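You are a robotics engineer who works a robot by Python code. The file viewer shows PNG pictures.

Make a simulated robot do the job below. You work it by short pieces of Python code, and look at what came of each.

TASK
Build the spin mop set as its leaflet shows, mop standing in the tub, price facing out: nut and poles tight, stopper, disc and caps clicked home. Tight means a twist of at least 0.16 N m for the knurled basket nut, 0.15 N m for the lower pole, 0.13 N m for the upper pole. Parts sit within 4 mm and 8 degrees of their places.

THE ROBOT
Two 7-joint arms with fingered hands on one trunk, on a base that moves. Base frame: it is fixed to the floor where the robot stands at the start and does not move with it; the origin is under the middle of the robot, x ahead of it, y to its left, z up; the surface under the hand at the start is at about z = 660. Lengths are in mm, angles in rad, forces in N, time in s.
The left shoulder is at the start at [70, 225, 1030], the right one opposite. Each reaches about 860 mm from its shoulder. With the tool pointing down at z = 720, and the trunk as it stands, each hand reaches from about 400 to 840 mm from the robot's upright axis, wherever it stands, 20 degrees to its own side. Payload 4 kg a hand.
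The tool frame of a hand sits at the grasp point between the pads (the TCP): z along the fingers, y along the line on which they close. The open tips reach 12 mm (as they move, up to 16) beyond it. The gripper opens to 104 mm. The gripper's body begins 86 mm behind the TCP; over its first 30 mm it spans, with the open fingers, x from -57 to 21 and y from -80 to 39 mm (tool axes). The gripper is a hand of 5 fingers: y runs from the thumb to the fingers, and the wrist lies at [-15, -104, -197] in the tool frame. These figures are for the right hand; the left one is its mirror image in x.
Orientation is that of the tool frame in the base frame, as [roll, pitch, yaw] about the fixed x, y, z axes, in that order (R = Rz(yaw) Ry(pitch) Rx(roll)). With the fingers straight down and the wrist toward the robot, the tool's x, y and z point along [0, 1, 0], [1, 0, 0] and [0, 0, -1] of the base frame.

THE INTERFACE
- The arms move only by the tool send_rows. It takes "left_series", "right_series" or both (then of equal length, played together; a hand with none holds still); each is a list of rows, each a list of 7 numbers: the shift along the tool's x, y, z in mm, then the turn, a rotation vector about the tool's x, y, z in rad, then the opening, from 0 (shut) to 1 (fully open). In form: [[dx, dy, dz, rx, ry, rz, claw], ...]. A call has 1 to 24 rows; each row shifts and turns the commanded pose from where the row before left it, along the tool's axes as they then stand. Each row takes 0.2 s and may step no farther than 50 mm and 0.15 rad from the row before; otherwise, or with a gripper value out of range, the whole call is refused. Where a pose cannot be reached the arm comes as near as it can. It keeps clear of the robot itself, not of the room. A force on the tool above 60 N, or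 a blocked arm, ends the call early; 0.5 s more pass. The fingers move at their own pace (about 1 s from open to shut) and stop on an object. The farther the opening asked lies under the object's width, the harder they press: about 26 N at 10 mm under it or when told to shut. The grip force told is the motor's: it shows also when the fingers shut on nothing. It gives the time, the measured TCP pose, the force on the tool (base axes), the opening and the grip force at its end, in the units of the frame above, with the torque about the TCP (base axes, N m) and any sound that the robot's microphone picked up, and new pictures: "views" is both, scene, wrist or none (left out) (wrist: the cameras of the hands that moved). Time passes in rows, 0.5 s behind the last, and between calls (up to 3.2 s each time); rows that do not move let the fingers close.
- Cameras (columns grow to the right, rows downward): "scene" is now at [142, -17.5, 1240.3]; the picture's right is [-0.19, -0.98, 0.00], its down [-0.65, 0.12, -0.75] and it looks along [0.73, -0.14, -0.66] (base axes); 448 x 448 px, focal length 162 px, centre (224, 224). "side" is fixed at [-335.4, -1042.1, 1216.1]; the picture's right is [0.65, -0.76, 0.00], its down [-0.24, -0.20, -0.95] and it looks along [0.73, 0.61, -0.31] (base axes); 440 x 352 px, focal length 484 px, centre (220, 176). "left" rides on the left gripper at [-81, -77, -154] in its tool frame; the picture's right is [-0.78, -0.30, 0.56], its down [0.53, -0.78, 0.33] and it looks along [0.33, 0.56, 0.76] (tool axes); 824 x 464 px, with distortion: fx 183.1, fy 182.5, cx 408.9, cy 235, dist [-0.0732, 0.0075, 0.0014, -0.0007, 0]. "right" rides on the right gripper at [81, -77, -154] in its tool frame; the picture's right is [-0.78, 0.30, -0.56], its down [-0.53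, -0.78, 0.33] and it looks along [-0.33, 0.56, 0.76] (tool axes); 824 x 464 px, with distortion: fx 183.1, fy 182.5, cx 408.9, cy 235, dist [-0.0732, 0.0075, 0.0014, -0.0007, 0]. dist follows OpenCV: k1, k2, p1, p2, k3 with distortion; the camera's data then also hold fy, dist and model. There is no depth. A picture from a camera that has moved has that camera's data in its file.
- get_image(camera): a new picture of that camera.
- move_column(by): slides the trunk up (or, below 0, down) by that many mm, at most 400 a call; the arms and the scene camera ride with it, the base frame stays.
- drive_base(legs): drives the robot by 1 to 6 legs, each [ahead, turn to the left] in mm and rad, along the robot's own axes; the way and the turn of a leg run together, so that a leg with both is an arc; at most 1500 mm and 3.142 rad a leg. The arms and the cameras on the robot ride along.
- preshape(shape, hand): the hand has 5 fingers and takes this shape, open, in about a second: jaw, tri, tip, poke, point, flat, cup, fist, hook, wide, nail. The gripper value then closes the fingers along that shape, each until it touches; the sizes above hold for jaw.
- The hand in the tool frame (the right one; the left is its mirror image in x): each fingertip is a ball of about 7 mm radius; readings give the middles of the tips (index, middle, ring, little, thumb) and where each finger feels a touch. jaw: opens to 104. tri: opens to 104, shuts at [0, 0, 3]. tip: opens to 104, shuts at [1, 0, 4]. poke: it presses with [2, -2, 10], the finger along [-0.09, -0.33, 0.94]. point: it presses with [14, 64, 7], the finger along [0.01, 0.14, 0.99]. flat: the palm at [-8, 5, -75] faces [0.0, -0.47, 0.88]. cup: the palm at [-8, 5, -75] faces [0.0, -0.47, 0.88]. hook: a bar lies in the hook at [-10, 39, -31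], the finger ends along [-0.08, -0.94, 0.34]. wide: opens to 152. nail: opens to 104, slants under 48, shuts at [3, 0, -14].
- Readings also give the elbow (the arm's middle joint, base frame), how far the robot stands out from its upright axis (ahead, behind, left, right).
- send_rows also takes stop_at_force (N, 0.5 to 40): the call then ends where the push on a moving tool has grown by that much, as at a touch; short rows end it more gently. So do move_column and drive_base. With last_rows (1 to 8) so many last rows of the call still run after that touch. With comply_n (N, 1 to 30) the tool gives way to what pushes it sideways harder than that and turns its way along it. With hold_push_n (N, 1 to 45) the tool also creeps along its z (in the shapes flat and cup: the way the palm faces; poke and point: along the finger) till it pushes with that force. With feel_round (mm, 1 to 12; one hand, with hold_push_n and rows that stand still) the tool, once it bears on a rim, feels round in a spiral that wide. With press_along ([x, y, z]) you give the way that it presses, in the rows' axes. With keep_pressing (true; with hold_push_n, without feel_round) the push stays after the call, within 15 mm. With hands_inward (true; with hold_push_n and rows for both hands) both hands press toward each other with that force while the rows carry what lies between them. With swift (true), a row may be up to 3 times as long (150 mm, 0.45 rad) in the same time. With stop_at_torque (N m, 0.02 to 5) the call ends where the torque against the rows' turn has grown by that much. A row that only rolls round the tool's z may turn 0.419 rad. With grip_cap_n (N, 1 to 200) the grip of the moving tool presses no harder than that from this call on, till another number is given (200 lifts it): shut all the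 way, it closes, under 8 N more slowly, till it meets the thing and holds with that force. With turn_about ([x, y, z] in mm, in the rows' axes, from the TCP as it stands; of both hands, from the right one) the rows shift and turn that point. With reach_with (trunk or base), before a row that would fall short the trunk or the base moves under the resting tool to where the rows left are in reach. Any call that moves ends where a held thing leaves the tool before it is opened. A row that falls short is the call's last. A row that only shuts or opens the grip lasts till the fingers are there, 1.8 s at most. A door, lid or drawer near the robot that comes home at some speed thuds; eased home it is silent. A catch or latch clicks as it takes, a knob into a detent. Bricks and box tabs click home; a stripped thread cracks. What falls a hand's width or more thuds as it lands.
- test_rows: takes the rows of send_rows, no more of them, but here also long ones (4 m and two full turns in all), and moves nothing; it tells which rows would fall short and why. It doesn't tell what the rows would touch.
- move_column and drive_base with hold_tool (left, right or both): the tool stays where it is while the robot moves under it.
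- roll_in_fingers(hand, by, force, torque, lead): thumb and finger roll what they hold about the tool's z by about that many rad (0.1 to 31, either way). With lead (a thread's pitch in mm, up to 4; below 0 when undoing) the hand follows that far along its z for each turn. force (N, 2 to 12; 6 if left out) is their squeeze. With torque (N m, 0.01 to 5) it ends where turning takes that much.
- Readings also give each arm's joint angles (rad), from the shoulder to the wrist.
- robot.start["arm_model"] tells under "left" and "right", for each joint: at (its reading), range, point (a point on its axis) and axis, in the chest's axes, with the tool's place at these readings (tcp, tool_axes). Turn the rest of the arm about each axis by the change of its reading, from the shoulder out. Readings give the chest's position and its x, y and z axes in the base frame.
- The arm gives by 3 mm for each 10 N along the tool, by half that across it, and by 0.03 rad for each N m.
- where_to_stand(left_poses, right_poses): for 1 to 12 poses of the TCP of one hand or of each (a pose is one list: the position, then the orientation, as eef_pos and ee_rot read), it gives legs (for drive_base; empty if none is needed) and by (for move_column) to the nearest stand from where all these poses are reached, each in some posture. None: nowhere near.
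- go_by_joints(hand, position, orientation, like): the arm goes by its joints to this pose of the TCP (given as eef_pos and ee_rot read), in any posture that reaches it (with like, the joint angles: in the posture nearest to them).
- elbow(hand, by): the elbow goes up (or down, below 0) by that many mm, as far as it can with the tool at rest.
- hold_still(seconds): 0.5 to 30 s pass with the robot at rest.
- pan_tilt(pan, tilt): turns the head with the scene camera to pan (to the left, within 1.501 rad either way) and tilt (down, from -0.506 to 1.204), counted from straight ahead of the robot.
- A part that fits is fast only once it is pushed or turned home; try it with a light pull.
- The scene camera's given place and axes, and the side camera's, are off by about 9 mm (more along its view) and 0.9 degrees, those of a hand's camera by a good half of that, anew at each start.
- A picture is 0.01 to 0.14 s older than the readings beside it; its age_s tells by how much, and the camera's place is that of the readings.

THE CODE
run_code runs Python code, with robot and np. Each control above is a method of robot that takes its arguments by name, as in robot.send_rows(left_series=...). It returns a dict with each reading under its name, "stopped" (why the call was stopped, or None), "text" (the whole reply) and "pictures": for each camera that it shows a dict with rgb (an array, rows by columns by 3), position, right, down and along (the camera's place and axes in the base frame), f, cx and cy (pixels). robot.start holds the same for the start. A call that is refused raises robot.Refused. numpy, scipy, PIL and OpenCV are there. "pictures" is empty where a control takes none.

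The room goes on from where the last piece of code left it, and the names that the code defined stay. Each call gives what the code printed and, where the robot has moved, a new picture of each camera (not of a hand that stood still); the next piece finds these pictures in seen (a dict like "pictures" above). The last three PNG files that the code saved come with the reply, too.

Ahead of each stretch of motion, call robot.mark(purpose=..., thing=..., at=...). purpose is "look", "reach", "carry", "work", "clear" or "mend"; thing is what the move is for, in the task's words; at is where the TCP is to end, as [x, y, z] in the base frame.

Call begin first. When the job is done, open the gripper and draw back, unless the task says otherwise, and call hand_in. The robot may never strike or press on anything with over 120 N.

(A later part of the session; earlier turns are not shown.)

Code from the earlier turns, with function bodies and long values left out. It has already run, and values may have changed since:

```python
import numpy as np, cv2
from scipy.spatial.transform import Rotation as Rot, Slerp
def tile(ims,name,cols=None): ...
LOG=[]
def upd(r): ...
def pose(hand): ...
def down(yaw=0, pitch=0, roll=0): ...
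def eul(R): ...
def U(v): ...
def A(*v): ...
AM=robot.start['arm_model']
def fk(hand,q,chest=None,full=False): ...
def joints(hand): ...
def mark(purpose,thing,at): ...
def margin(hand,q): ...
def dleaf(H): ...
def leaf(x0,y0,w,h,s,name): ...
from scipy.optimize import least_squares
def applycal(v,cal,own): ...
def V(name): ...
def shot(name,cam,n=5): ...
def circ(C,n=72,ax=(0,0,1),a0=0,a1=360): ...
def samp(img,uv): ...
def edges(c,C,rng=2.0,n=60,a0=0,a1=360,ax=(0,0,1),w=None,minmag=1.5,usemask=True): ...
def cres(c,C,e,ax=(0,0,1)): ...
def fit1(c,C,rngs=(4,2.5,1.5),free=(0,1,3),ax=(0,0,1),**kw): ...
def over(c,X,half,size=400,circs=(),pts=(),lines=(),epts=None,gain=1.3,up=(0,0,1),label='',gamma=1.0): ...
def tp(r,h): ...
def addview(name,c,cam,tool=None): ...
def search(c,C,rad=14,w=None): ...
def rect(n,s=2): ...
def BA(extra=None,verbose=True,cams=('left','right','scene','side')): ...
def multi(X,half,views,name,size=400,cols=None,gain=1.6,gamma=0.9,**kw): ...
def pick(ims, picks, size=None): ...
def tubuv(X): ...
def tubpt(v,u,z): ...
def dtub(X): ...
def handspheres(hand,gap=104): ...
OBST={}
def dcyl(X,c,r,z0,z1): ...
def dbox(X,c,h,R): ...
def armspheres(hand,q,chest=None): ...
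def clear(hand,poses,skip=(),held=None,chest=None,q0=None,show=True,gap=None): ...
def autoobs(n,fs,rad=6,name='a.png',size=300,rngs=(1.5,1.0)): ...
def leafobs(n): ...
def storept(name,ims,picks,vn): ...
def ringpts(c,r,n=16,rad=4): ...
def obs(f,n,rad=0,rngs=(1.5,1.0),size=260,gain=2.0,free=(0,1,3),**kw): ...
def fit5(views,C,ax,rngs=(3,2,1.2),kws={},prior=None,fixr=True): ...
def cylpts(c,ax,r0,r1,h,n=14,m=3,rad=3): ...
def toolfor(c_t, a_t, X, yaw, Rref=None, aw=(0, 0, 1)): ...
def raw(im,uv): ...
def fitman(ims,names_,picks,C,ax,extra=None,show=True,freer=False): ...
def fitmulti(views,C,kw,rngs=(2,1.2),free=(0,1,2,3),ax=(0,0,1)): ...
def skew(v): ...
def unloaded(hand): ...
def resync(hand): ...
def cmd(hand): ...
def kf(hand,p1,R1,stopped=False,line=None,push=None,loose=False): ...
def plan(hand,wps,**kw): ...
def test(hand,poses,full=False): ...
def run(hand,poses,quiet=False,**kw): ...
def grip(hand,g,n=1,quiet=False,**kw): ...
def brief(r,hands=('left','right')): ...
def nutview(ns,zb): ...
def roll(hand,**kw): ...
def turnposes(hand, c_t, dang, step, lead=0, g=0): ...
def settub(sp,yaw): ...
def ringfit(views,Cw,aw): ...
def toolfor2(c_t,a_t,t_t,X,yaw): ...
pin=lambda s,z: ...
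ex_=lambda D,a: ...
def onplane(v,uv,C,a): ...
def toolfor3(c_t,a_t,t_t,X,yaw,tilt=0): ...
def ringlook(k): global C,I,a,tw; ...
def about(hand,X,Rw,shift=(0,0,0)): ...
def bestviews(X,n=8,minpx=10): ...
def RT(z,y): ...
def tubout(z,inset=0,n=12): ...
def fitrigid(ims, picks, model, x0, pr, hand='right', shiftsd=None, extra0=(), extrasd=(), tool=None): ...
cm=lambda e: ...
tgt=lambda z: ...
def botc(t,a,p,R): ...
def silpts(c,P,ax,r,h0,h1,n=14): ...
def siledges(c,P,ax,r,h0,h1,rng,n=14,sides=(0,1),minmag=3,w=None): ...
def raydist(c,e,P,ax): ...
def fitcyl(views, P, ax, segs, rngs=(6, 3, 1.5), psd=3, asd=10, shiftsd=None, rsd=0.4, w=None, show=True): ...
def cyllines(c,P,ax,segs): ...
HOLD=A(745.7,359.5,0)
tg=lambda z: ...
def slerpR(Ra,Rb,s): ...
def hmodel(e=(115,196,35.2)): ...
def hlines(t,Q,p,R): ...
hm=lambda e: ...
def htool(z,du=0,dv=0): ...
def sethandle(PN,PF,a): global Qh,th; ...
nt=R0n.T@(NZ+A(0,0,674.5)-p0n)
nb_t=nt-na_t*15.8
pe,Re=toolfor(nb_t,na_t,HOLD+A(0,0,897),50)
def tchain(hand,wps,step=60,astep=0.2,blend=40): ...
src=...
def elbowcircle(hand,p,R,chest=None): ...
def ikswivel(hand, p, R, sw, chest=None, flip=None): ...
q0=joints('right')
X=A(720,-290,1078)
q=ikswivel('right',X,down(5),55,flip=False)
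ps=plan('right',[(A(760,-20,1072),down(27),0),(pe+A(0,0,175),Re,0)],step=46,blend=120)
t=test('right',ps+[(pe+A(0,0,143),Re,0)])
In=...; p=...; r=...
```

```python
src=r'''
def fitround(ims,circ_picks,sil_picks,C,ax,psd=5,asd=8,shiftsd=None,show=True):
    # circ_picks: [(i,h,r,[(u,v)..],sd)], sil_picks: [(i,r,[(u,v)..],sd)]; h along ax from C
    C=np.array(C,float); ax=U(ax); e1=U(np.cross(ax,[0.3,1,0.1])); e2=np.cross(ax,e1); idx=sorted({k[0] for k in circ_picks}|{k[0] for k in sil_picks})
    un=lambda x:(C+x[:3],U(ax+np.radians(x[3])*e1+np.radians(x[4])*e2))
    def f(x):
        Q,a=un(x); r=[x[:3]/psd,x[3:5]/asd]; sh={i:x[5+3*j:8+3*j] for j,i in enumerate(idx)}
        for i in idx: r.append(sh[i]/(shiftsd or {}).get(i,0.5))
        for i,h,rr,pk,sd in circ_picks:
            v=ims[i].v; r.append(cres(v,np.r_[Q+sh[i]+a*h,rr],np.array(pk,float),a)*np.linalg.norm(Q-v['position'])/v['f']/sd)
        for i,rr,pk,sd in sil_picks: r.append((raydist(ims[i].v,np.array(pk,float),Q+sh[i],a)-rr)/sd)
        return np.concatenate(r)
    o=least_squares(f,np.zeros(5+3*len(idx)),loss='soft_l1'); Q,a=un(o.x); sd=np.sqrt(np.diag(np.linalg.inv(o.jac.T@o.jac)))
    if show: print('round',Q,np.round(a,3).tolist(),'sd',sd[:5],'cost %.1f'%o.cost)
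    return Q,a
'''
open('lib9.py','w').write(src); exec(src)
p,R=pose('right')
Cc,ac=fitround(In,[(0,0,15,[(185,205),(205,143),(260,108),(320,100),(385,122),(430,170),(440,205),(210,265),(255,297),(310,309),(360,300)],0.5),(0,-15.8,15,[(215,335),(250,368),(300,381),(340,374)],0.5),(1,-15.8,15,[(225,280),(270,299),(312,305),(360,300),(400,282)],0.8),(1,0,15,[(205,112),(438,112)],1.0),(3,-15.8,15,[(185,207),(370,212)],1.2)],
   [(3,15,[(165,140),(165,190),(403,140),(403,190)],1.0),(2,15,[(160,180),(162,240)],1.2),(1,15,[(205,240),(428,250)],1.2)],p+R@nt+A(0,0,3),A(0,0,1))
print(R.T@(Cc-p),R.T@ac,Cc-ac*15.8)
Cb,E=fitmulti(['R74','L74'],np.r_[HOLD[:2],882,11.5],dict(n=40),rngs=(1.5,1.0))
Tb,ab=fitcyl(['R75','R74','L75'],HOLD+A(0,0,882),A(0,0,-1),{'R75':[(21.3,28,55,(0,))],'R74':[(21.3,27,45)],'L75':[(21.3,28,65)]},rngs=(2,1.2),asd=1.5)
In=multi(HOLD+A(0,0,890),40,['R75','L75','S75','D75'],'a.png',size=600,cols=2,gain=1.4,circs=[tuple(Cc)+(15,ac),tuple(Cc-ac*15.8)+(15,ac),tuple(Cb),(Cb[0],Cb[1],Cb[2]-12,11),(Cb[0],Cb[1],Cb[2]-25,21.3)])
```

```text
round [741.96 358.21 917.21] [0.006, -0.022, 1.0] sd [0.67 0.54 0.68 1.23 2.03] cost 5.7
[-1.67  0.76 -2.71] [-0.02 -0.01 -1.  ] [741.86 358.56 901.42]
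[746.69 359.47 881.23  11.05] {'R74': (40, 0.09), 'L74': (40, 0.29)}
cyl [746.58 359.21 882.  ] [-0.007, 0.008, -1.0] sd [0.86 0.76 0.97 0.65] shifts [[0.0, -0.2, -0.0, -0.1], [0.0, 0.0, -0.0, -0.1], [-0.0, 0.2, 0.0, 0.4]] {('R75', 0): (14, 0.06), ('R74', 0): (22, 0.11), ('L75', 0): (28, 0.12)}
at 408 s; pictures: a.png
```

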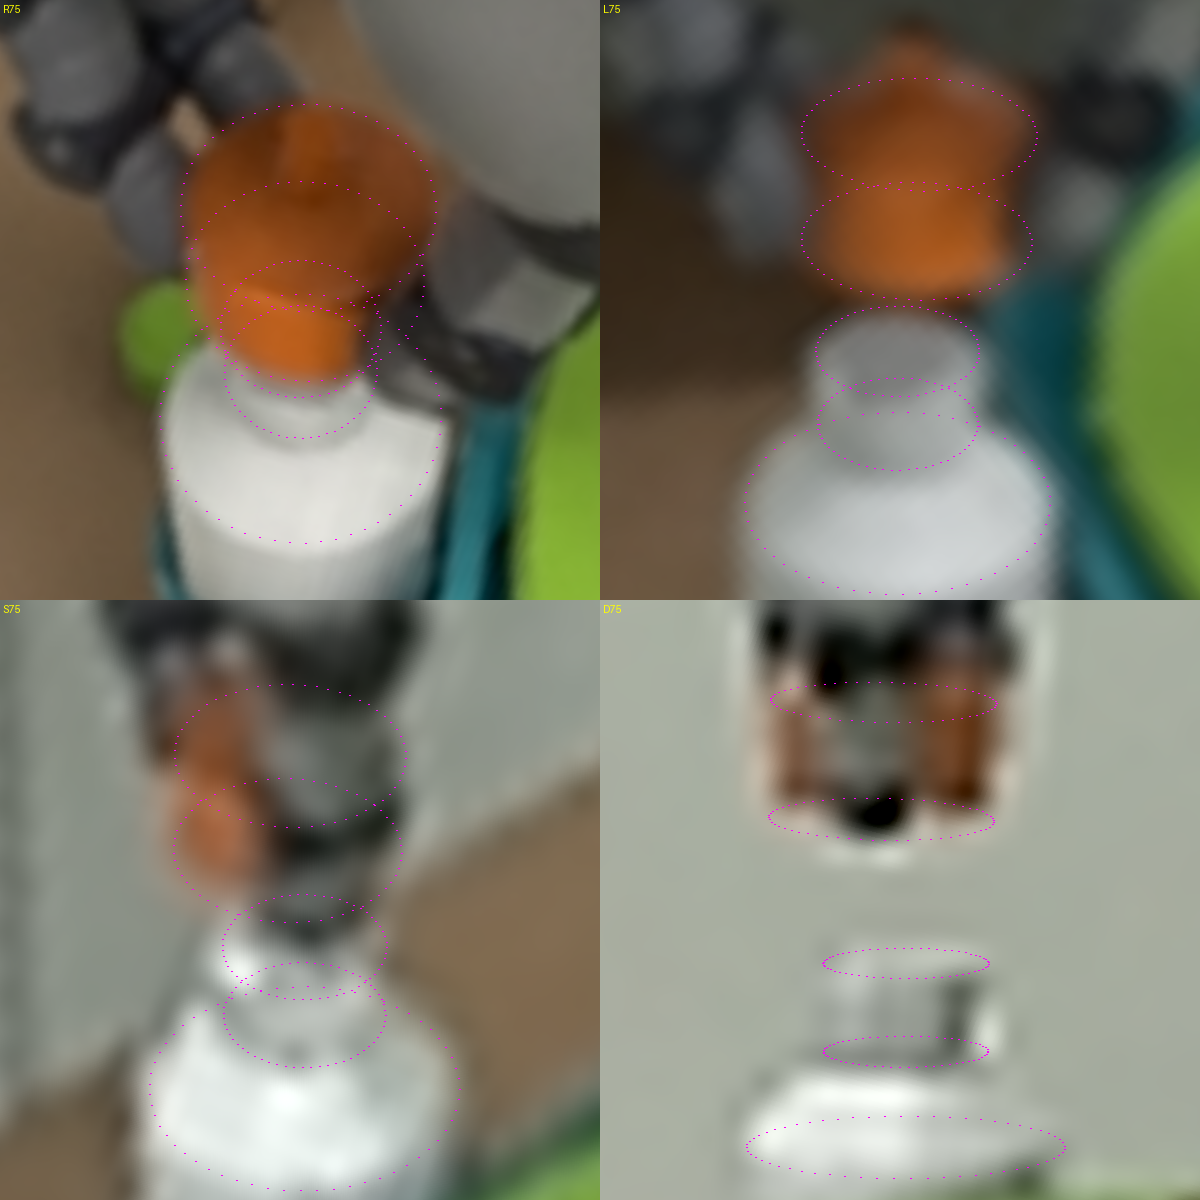

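```python
p,R=cmd('right'); d=A(4.6,0.8,0); z0=p[2]-20.0
ps=[(p+d*0.6-A(0,0,5),R,0),(p+d-A(0,0,11),R,0),(p+d-A(0,0,15),R,0)]+[(p+d-A(0,0,z),R,0) for z in np.arange(17.5,36,2.0)]
r=run('right',ps,stop_at_force=5,grip_cap_n=200); print('depth',z0-pose('right')[0][2],r['right_fingertips'])
shot('R76','right'); shot('D76','side'); shot('L76','left')
In=multi(HOLD+A(0,0,880),35,['R76','L76','D76'],'a.png',size=600,cols=3,gain=1.4,circs=[tuple(Cb)])
```

```text
| right joints allow a turn about the tool's z of: [0.349, -0.349]
  | stopped in row 13 (right hand): the force on the tool changed by as much as was asked; the commanded pose now lies on the row's line, as far along as the tool got
right p [746.2, 360.3, 882.5] z [0.002, 0.003, -1.0] yaw 50.1 F [-0.3, 0.2, 2.2] T [0.03, -0.02, -0.01] gap 19.4 gf 25.9
    q [1.438, -0.295, -1.468, 0.627, 1.155, -0.935, 0.38] t 411.9 chest z 1128.8 touch [[7.4, 12.4, 2.9], [-6.7, 14.0, 4.0], None, None, [0.2, -13.7, 3.5]]
    cmd [745.78 360.07 882.5 ]
depth 12.0 [[9.2, 16.3, 3.9], [-9.5, 16.1, 2.9], [-25.0, -3.8, -65.2], [-36.8, -5.0, -70.5], [-0.6, -17.5, 3.0]]
at 412 s; pictures: scene, right, side, a.png
```

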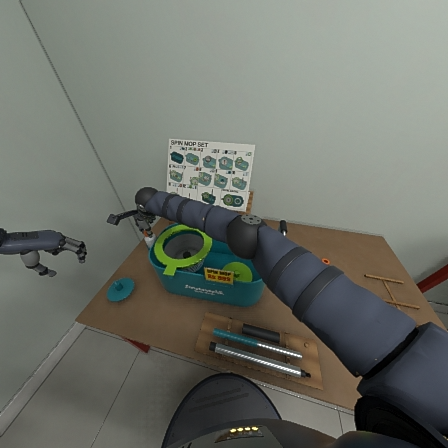

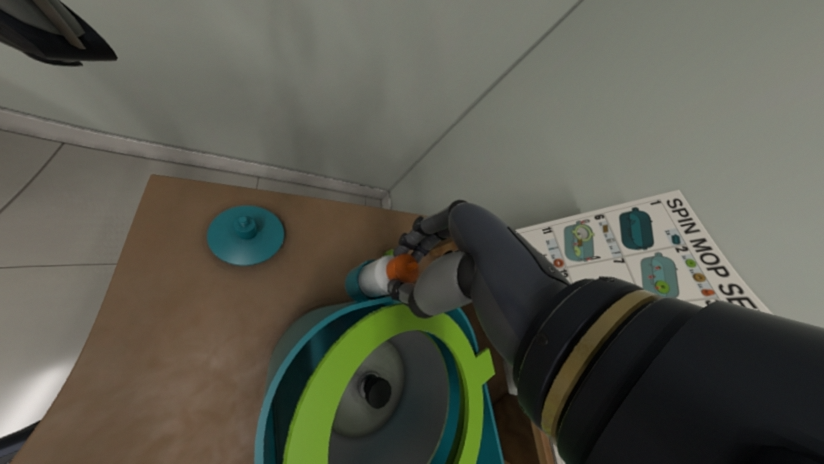

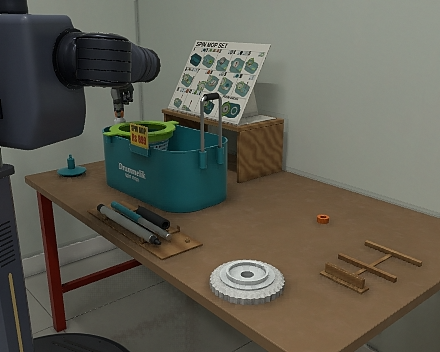

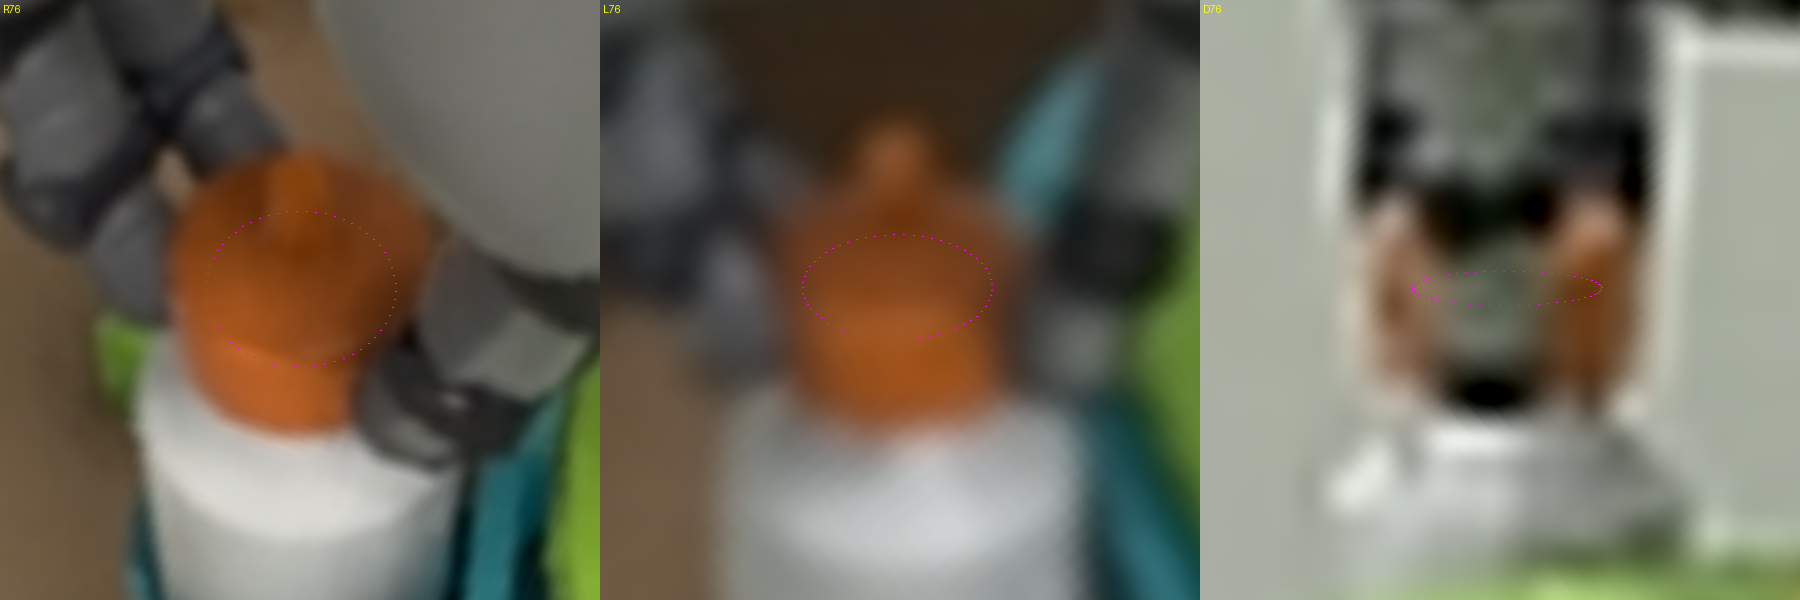

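```python
for r_ in LOG:
    for l in r_['text'].split('\n'):
        if 'heard' in l: print(r_['time_s'],l,r_['left_contact_force'],r_['right_contact_force'])
p,R=cmd('right'); mark('work','nozzle cap',p-A(0,0,3))
r=grip('right',0,n=5,hold_push_n=15); print('depth',z0-pose('right')[0][2],r['right_fingertips'])
```

```text
58.7 heard: snap [2.3, 2.6, -1.8] [0.4, 0.5, 0.1]
  | right joints allow a turn about the tool's z of: [0.349, -0.349]
  | heard: snap
right p [744.9, 360.6, 880.6] z [0.009, 0.01, -1.0] yaw 50.2 F [-1.1, -0.8, 13.1] T [0.06, -0.04, 0.03] gap 19.6 gf 26.5
    q [1.431, -0.297, -1.468, 0.623, 1.147, -0.923, 0.379] t 413.0 chest z 1128.7 mean force [0.22, -0.47, 9.76] touch [[6.0, 13.1, 2.5], [-7.8, 12.9, 4.1], None, None, [-0.2, -14.3, 2.8]]
    cmd [745.67 360.2  875.52]
depth 13.899999999999977 [[7.9, 16.1, 2.5], [-9.9, 16.1, 2.3], [-25.0, -3.8, -65.2], [-36.8, -5.0, -70.5], [-0.6, -17.5, 3.0]]
at 413 s; pictures: scene, side
```

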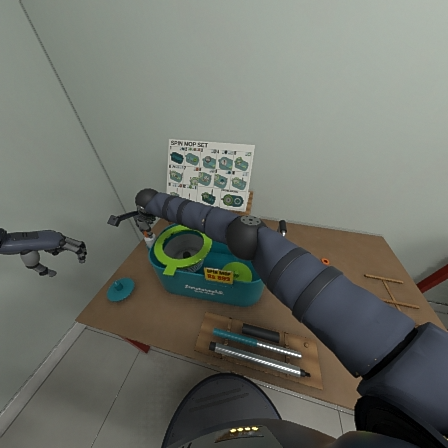

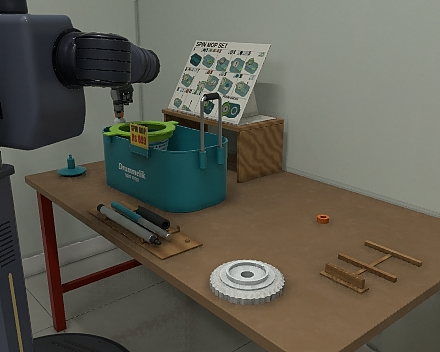

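```python
p,R=cmd('right'); zr=pose('right')[0][2]+0.5
pz=lambda z: A(p[0],p[1],z)
r=run('right',[(pz(zr),R,0),(pz(zr+4),R,0),(pz(zr+7),R,0),(pz(zr+7),R,0),(pz(zr+7),R,0)])
shot('R77','right'); shot('D77','side'); shot('L77','left')
tile([over(V(n),HOLD+A(0,0,865),45,450,gain=1.4,circs=[(746.5,359.4,856,21.3)]) for n in ('R76','R77','L76','L77')],'a.png',4)
```

```text
| right joints allow a turn about the tool's z of: [0.349, -0.349]
right p [746.2, 361.4, 884.7] z [0.001, 0.001, -1.0] yaw 50.0 F [0.1, -0.7, -0.6] T [-0.01, -0.01, -0.01] gap 19.0 gf 25.6
    q [1.44, -0.293, -1.459, 0.63, 1.15, -0.942, 0.38] t 414.2 chest z 1128.7 mean force [0.01, -0.35, -0.33] touch [[5.4, 13.9, 4.1], [-7.1, 14.4, 5.6], None, None, [0.4, -14.1, 3.1]]
    cmd [745.88 360.66 885.43]
at 414 s; pictures: scene, right, side, a.png
```

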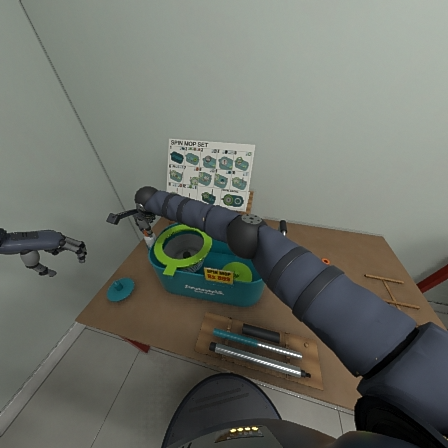

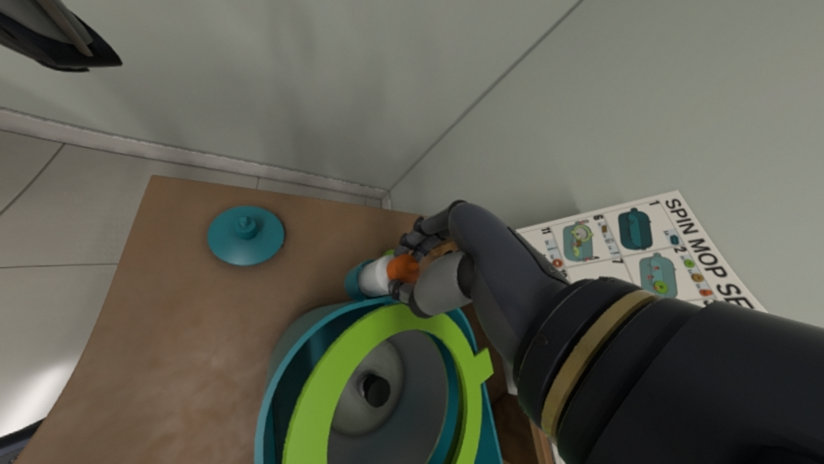

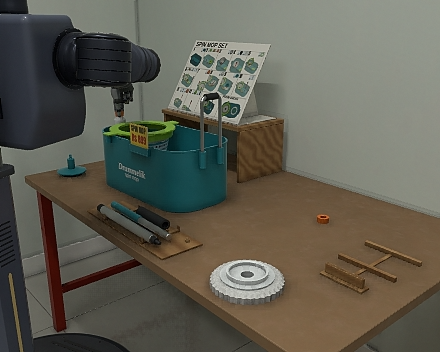

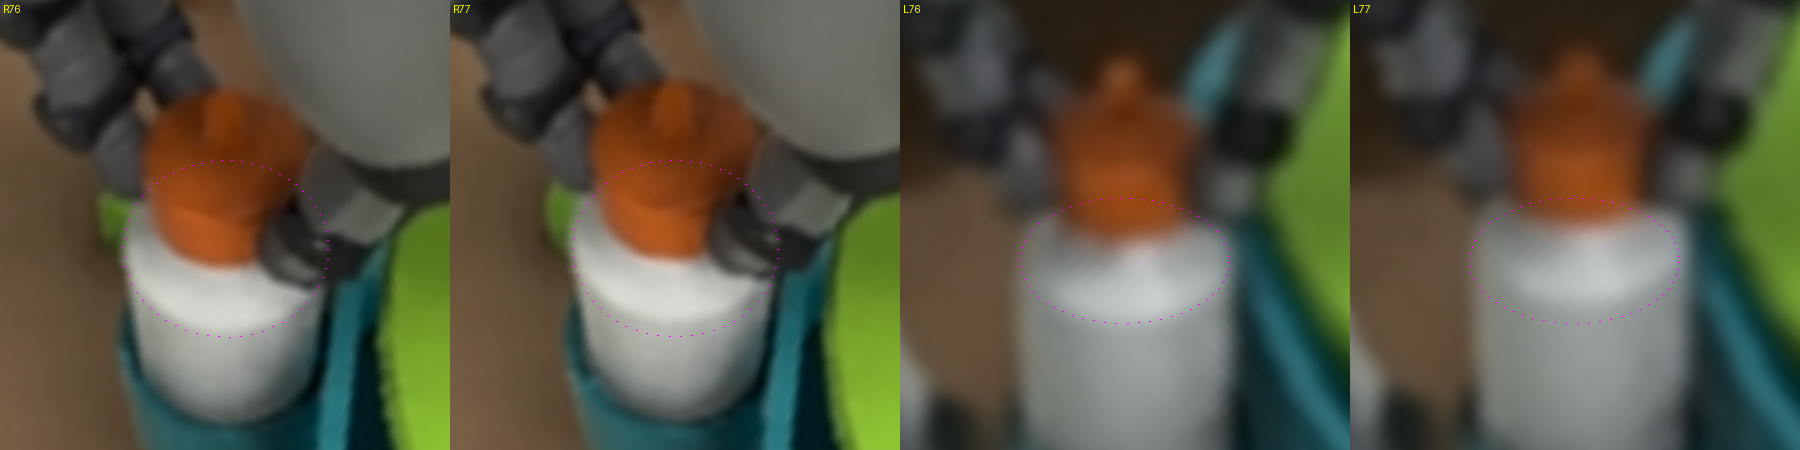

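```python
print(bestviews(A(408.7,-483,685),10))
Im=multi(A(408.7,-483,682),100,['R54','R56','R59','R60','D77','S72'],'a.png',size=600,cols=3,gain=1.1)
Id=multi(A(608.8,485.7,700),65,['R77','R63','R57','L77','L4','D77'],'b.png',size=600,cols=3,gain=1.6)
```

```text
[('R55', np.float64(3.11)), ('R54', np.float64(1.63)), ('R56', np.float64(1.33)), ('R31', np.float64(1.28)), ('R65', np.float64(0.75)), ('R67', np.float64(0.74)), ('R59', np.float64(0.64)), ('R60', np.float64(0.63)), ('L36', np.float64(0.5)), ('L35', np.float64(0.5))]
at 414 s; pictures: a.png, b.png
```

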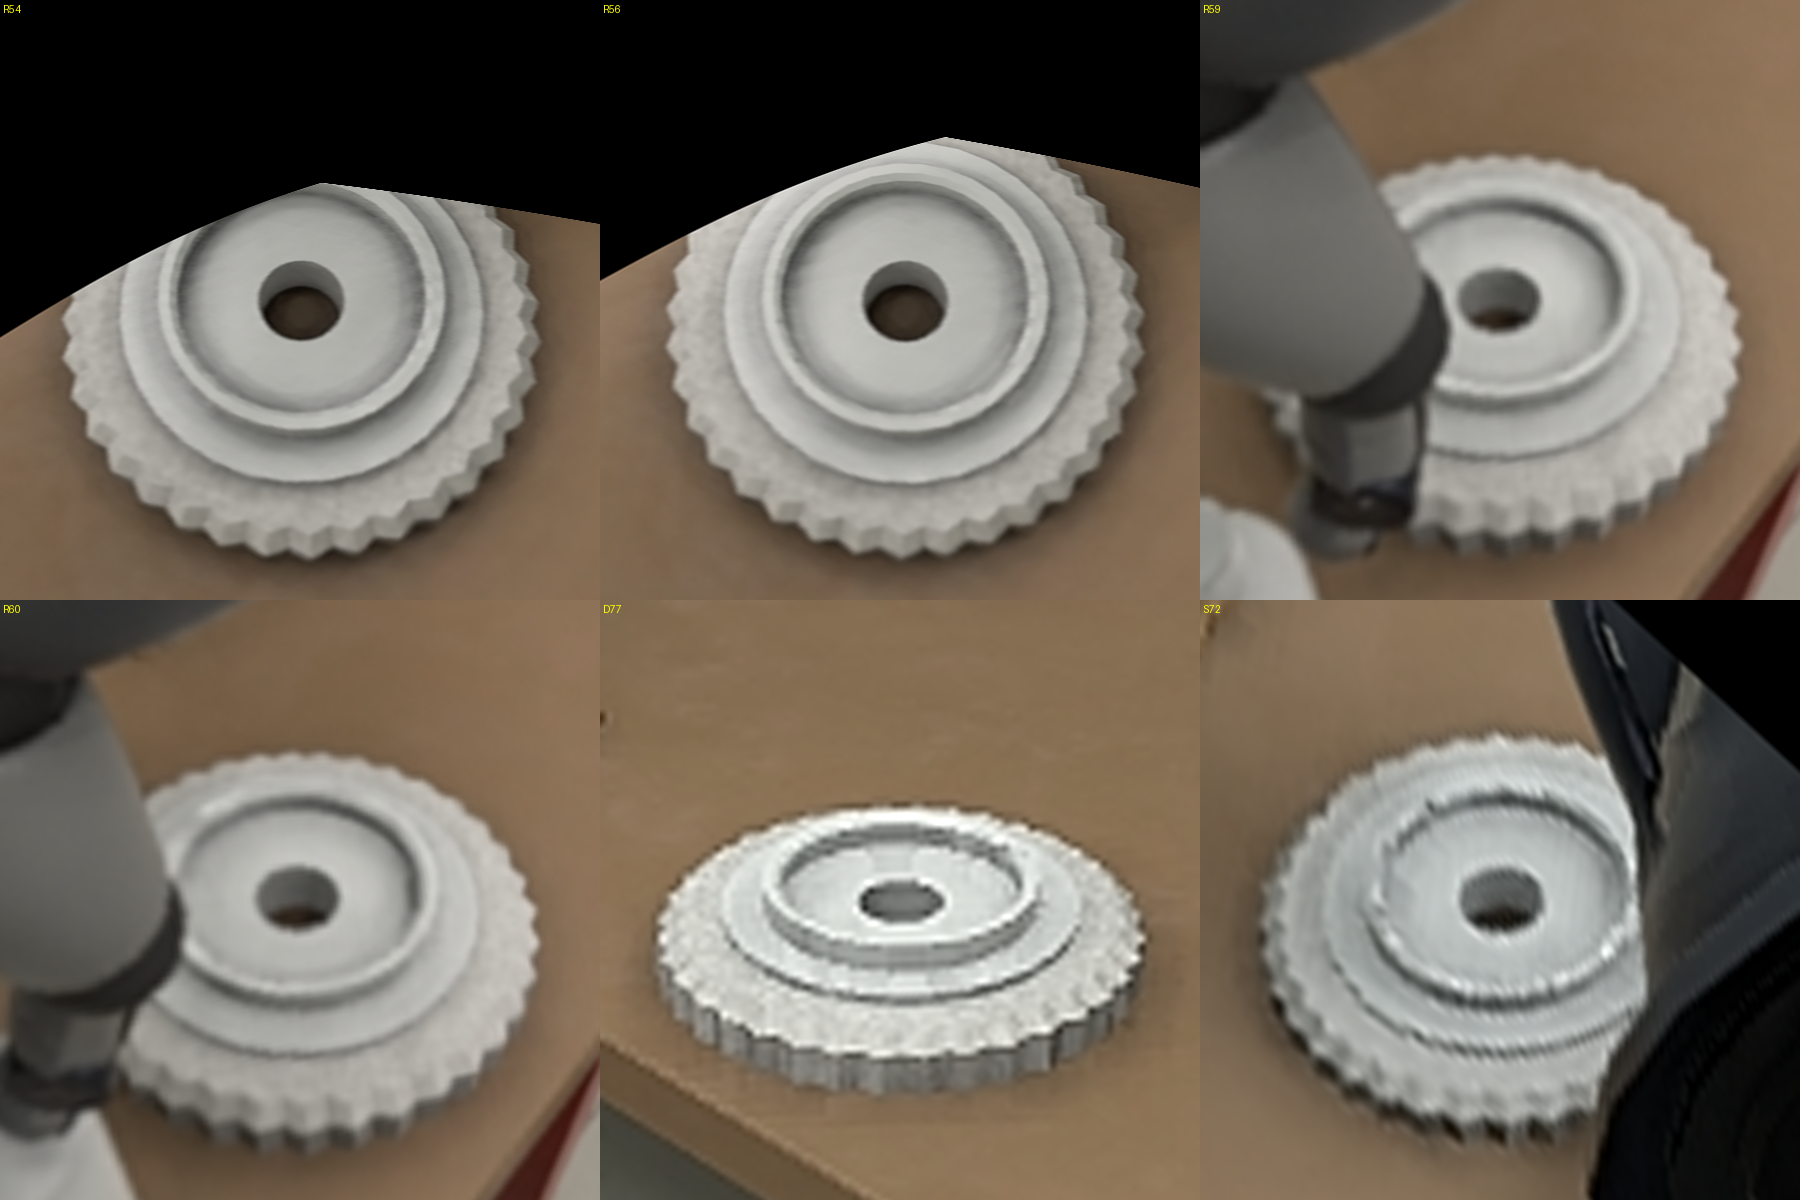

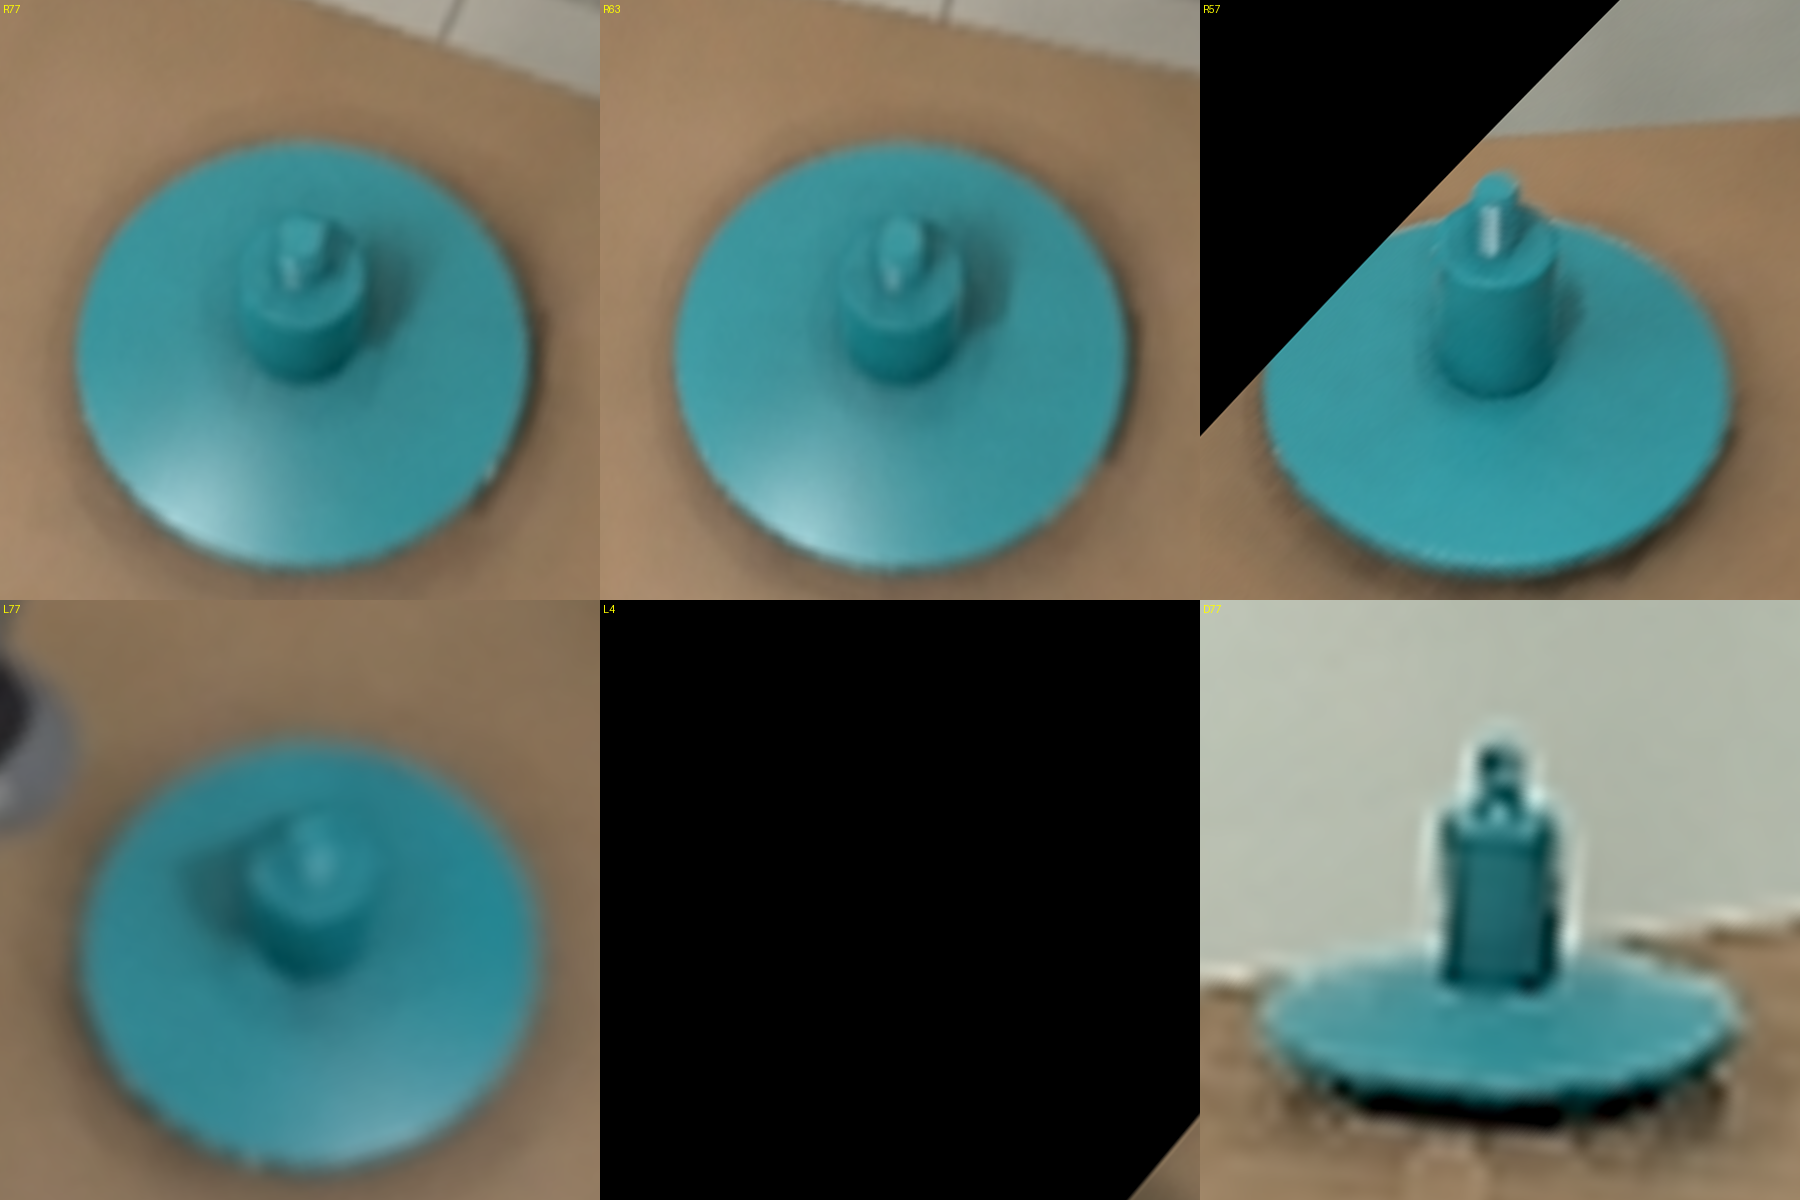

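```python
vs=['R54','R56','R59','R60','D77']
Cm,E=fitmulti(vs,A(408.7,-483,682,14),dict(n=40,w=(1,1,1)),rngs=(2,1.2))
Cr,E2=fitmulti(vs,A(408.7,-483,690,45),dict(n=60,w=(-1,-1,-1)),rngs=(2,1.2))
I=multi(A(408.7,-483,682),65,['R56','R60','D77'],None,size=600,gain=1.1,circs=[tuple(Cm),tuple(Cr),(Cr[0],Cr[1],Cm[2],Cr[3])])
Cp,E3=fitmulti(['R74','R57','R53','S72'],np.r_[tubpt(0,-110,682),70],dict(n=60,w=(-1,-1,0)),rngs=(4,2,1.2))
I+=multi(Cp[:3],85,['R74','R57','S72'],None,size=600,gain=1.6,circs=[tuple(Cp),(Cp[0],Cp[1],Cp[2]+19,12)])
tile(I,'a.png',3)
def handclear(hand,p,R,gap=104,keys=('tub','ring','card','uh','hsock')):
    H=handspheres(hand,gap); H[:,:3]=H[:,:3]@R.T+p
    return {k:(round(float((OBST[k](H[:,:3])-H[:,3]).min())),int((OBST[k](H[:,:3])-H[:,3]).argmin())) for k in keys}
PL=A(Cp[0],Cp[1],0)
for yw in (-115,-105,-95,-85,-75,0,5,10): print(yw,handclear('right',PL+A(0,0,715),down(yw)))
```

```text
[ 408.98 -482.59  681.8    14.34] {'R54': (40, 0.08), 'R56': (33, 0.92), 'R59': (22, 0.12), 'R60': (22, 0.52), 'D77': (40, 0.28)}
[ 409.48 -482.84  692.29   45.91] {'R54': (42, 0.15), 'R56': (37, 0.85), 'R59': (33, 0.34), 'R60': (25, 0.26), 'D77': (54, 0.44)}
[707.02  -4.55 682.02  70.46] {'R74': (60, 0.09), 'R57': (34, 0.26), 'R53': (24, 0.11), 'S72': (44, 0.2)}
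-115 {'tub': (8, 57), 'ring': (5, 53), 'card': (69, 31), 'uh': (73, 3), 'hsock': (69, 3)}
-105 {'tub': (13, 57), 'ring': (4, 54), 'card': (71, 48), 'uh': (72, 3), 'hsock': (69, 11)}
-95 {'tub': (23, 57), 'ring': (6, 54), 'card': (69, 51), 'uh': (72, 27), 'hsock': (65, 19)}
-85 {'tub': (36, 57), 'ring': (10, 54), 'card': (55, 56), 'uh': (66, 27), 'hsock': (59, 27)}
-75 {'tub': (35, 24), 'ring': (2, 57), 'card': (38, 56), 'uh': (61, 29), 'hsock': (55, 27)}
0 {'tub': (13, 57), 'ring': (41, 57), 'card': (2, 56), 'uh': (60, 51), 'hsock': (58, 51)}
5 {'tub': (10, 57), 'ring': (51, 57), 'card': (5, 57), 'uh': (57, 51), 'hsock': (55, 51)}
10 {'tub': (7, 57), 'ring': (61, 57), 'card': (-1, 57), 'uh': (54, 51), 'hsock': (52, 51)}
at 414 s; pictures: a.png
```

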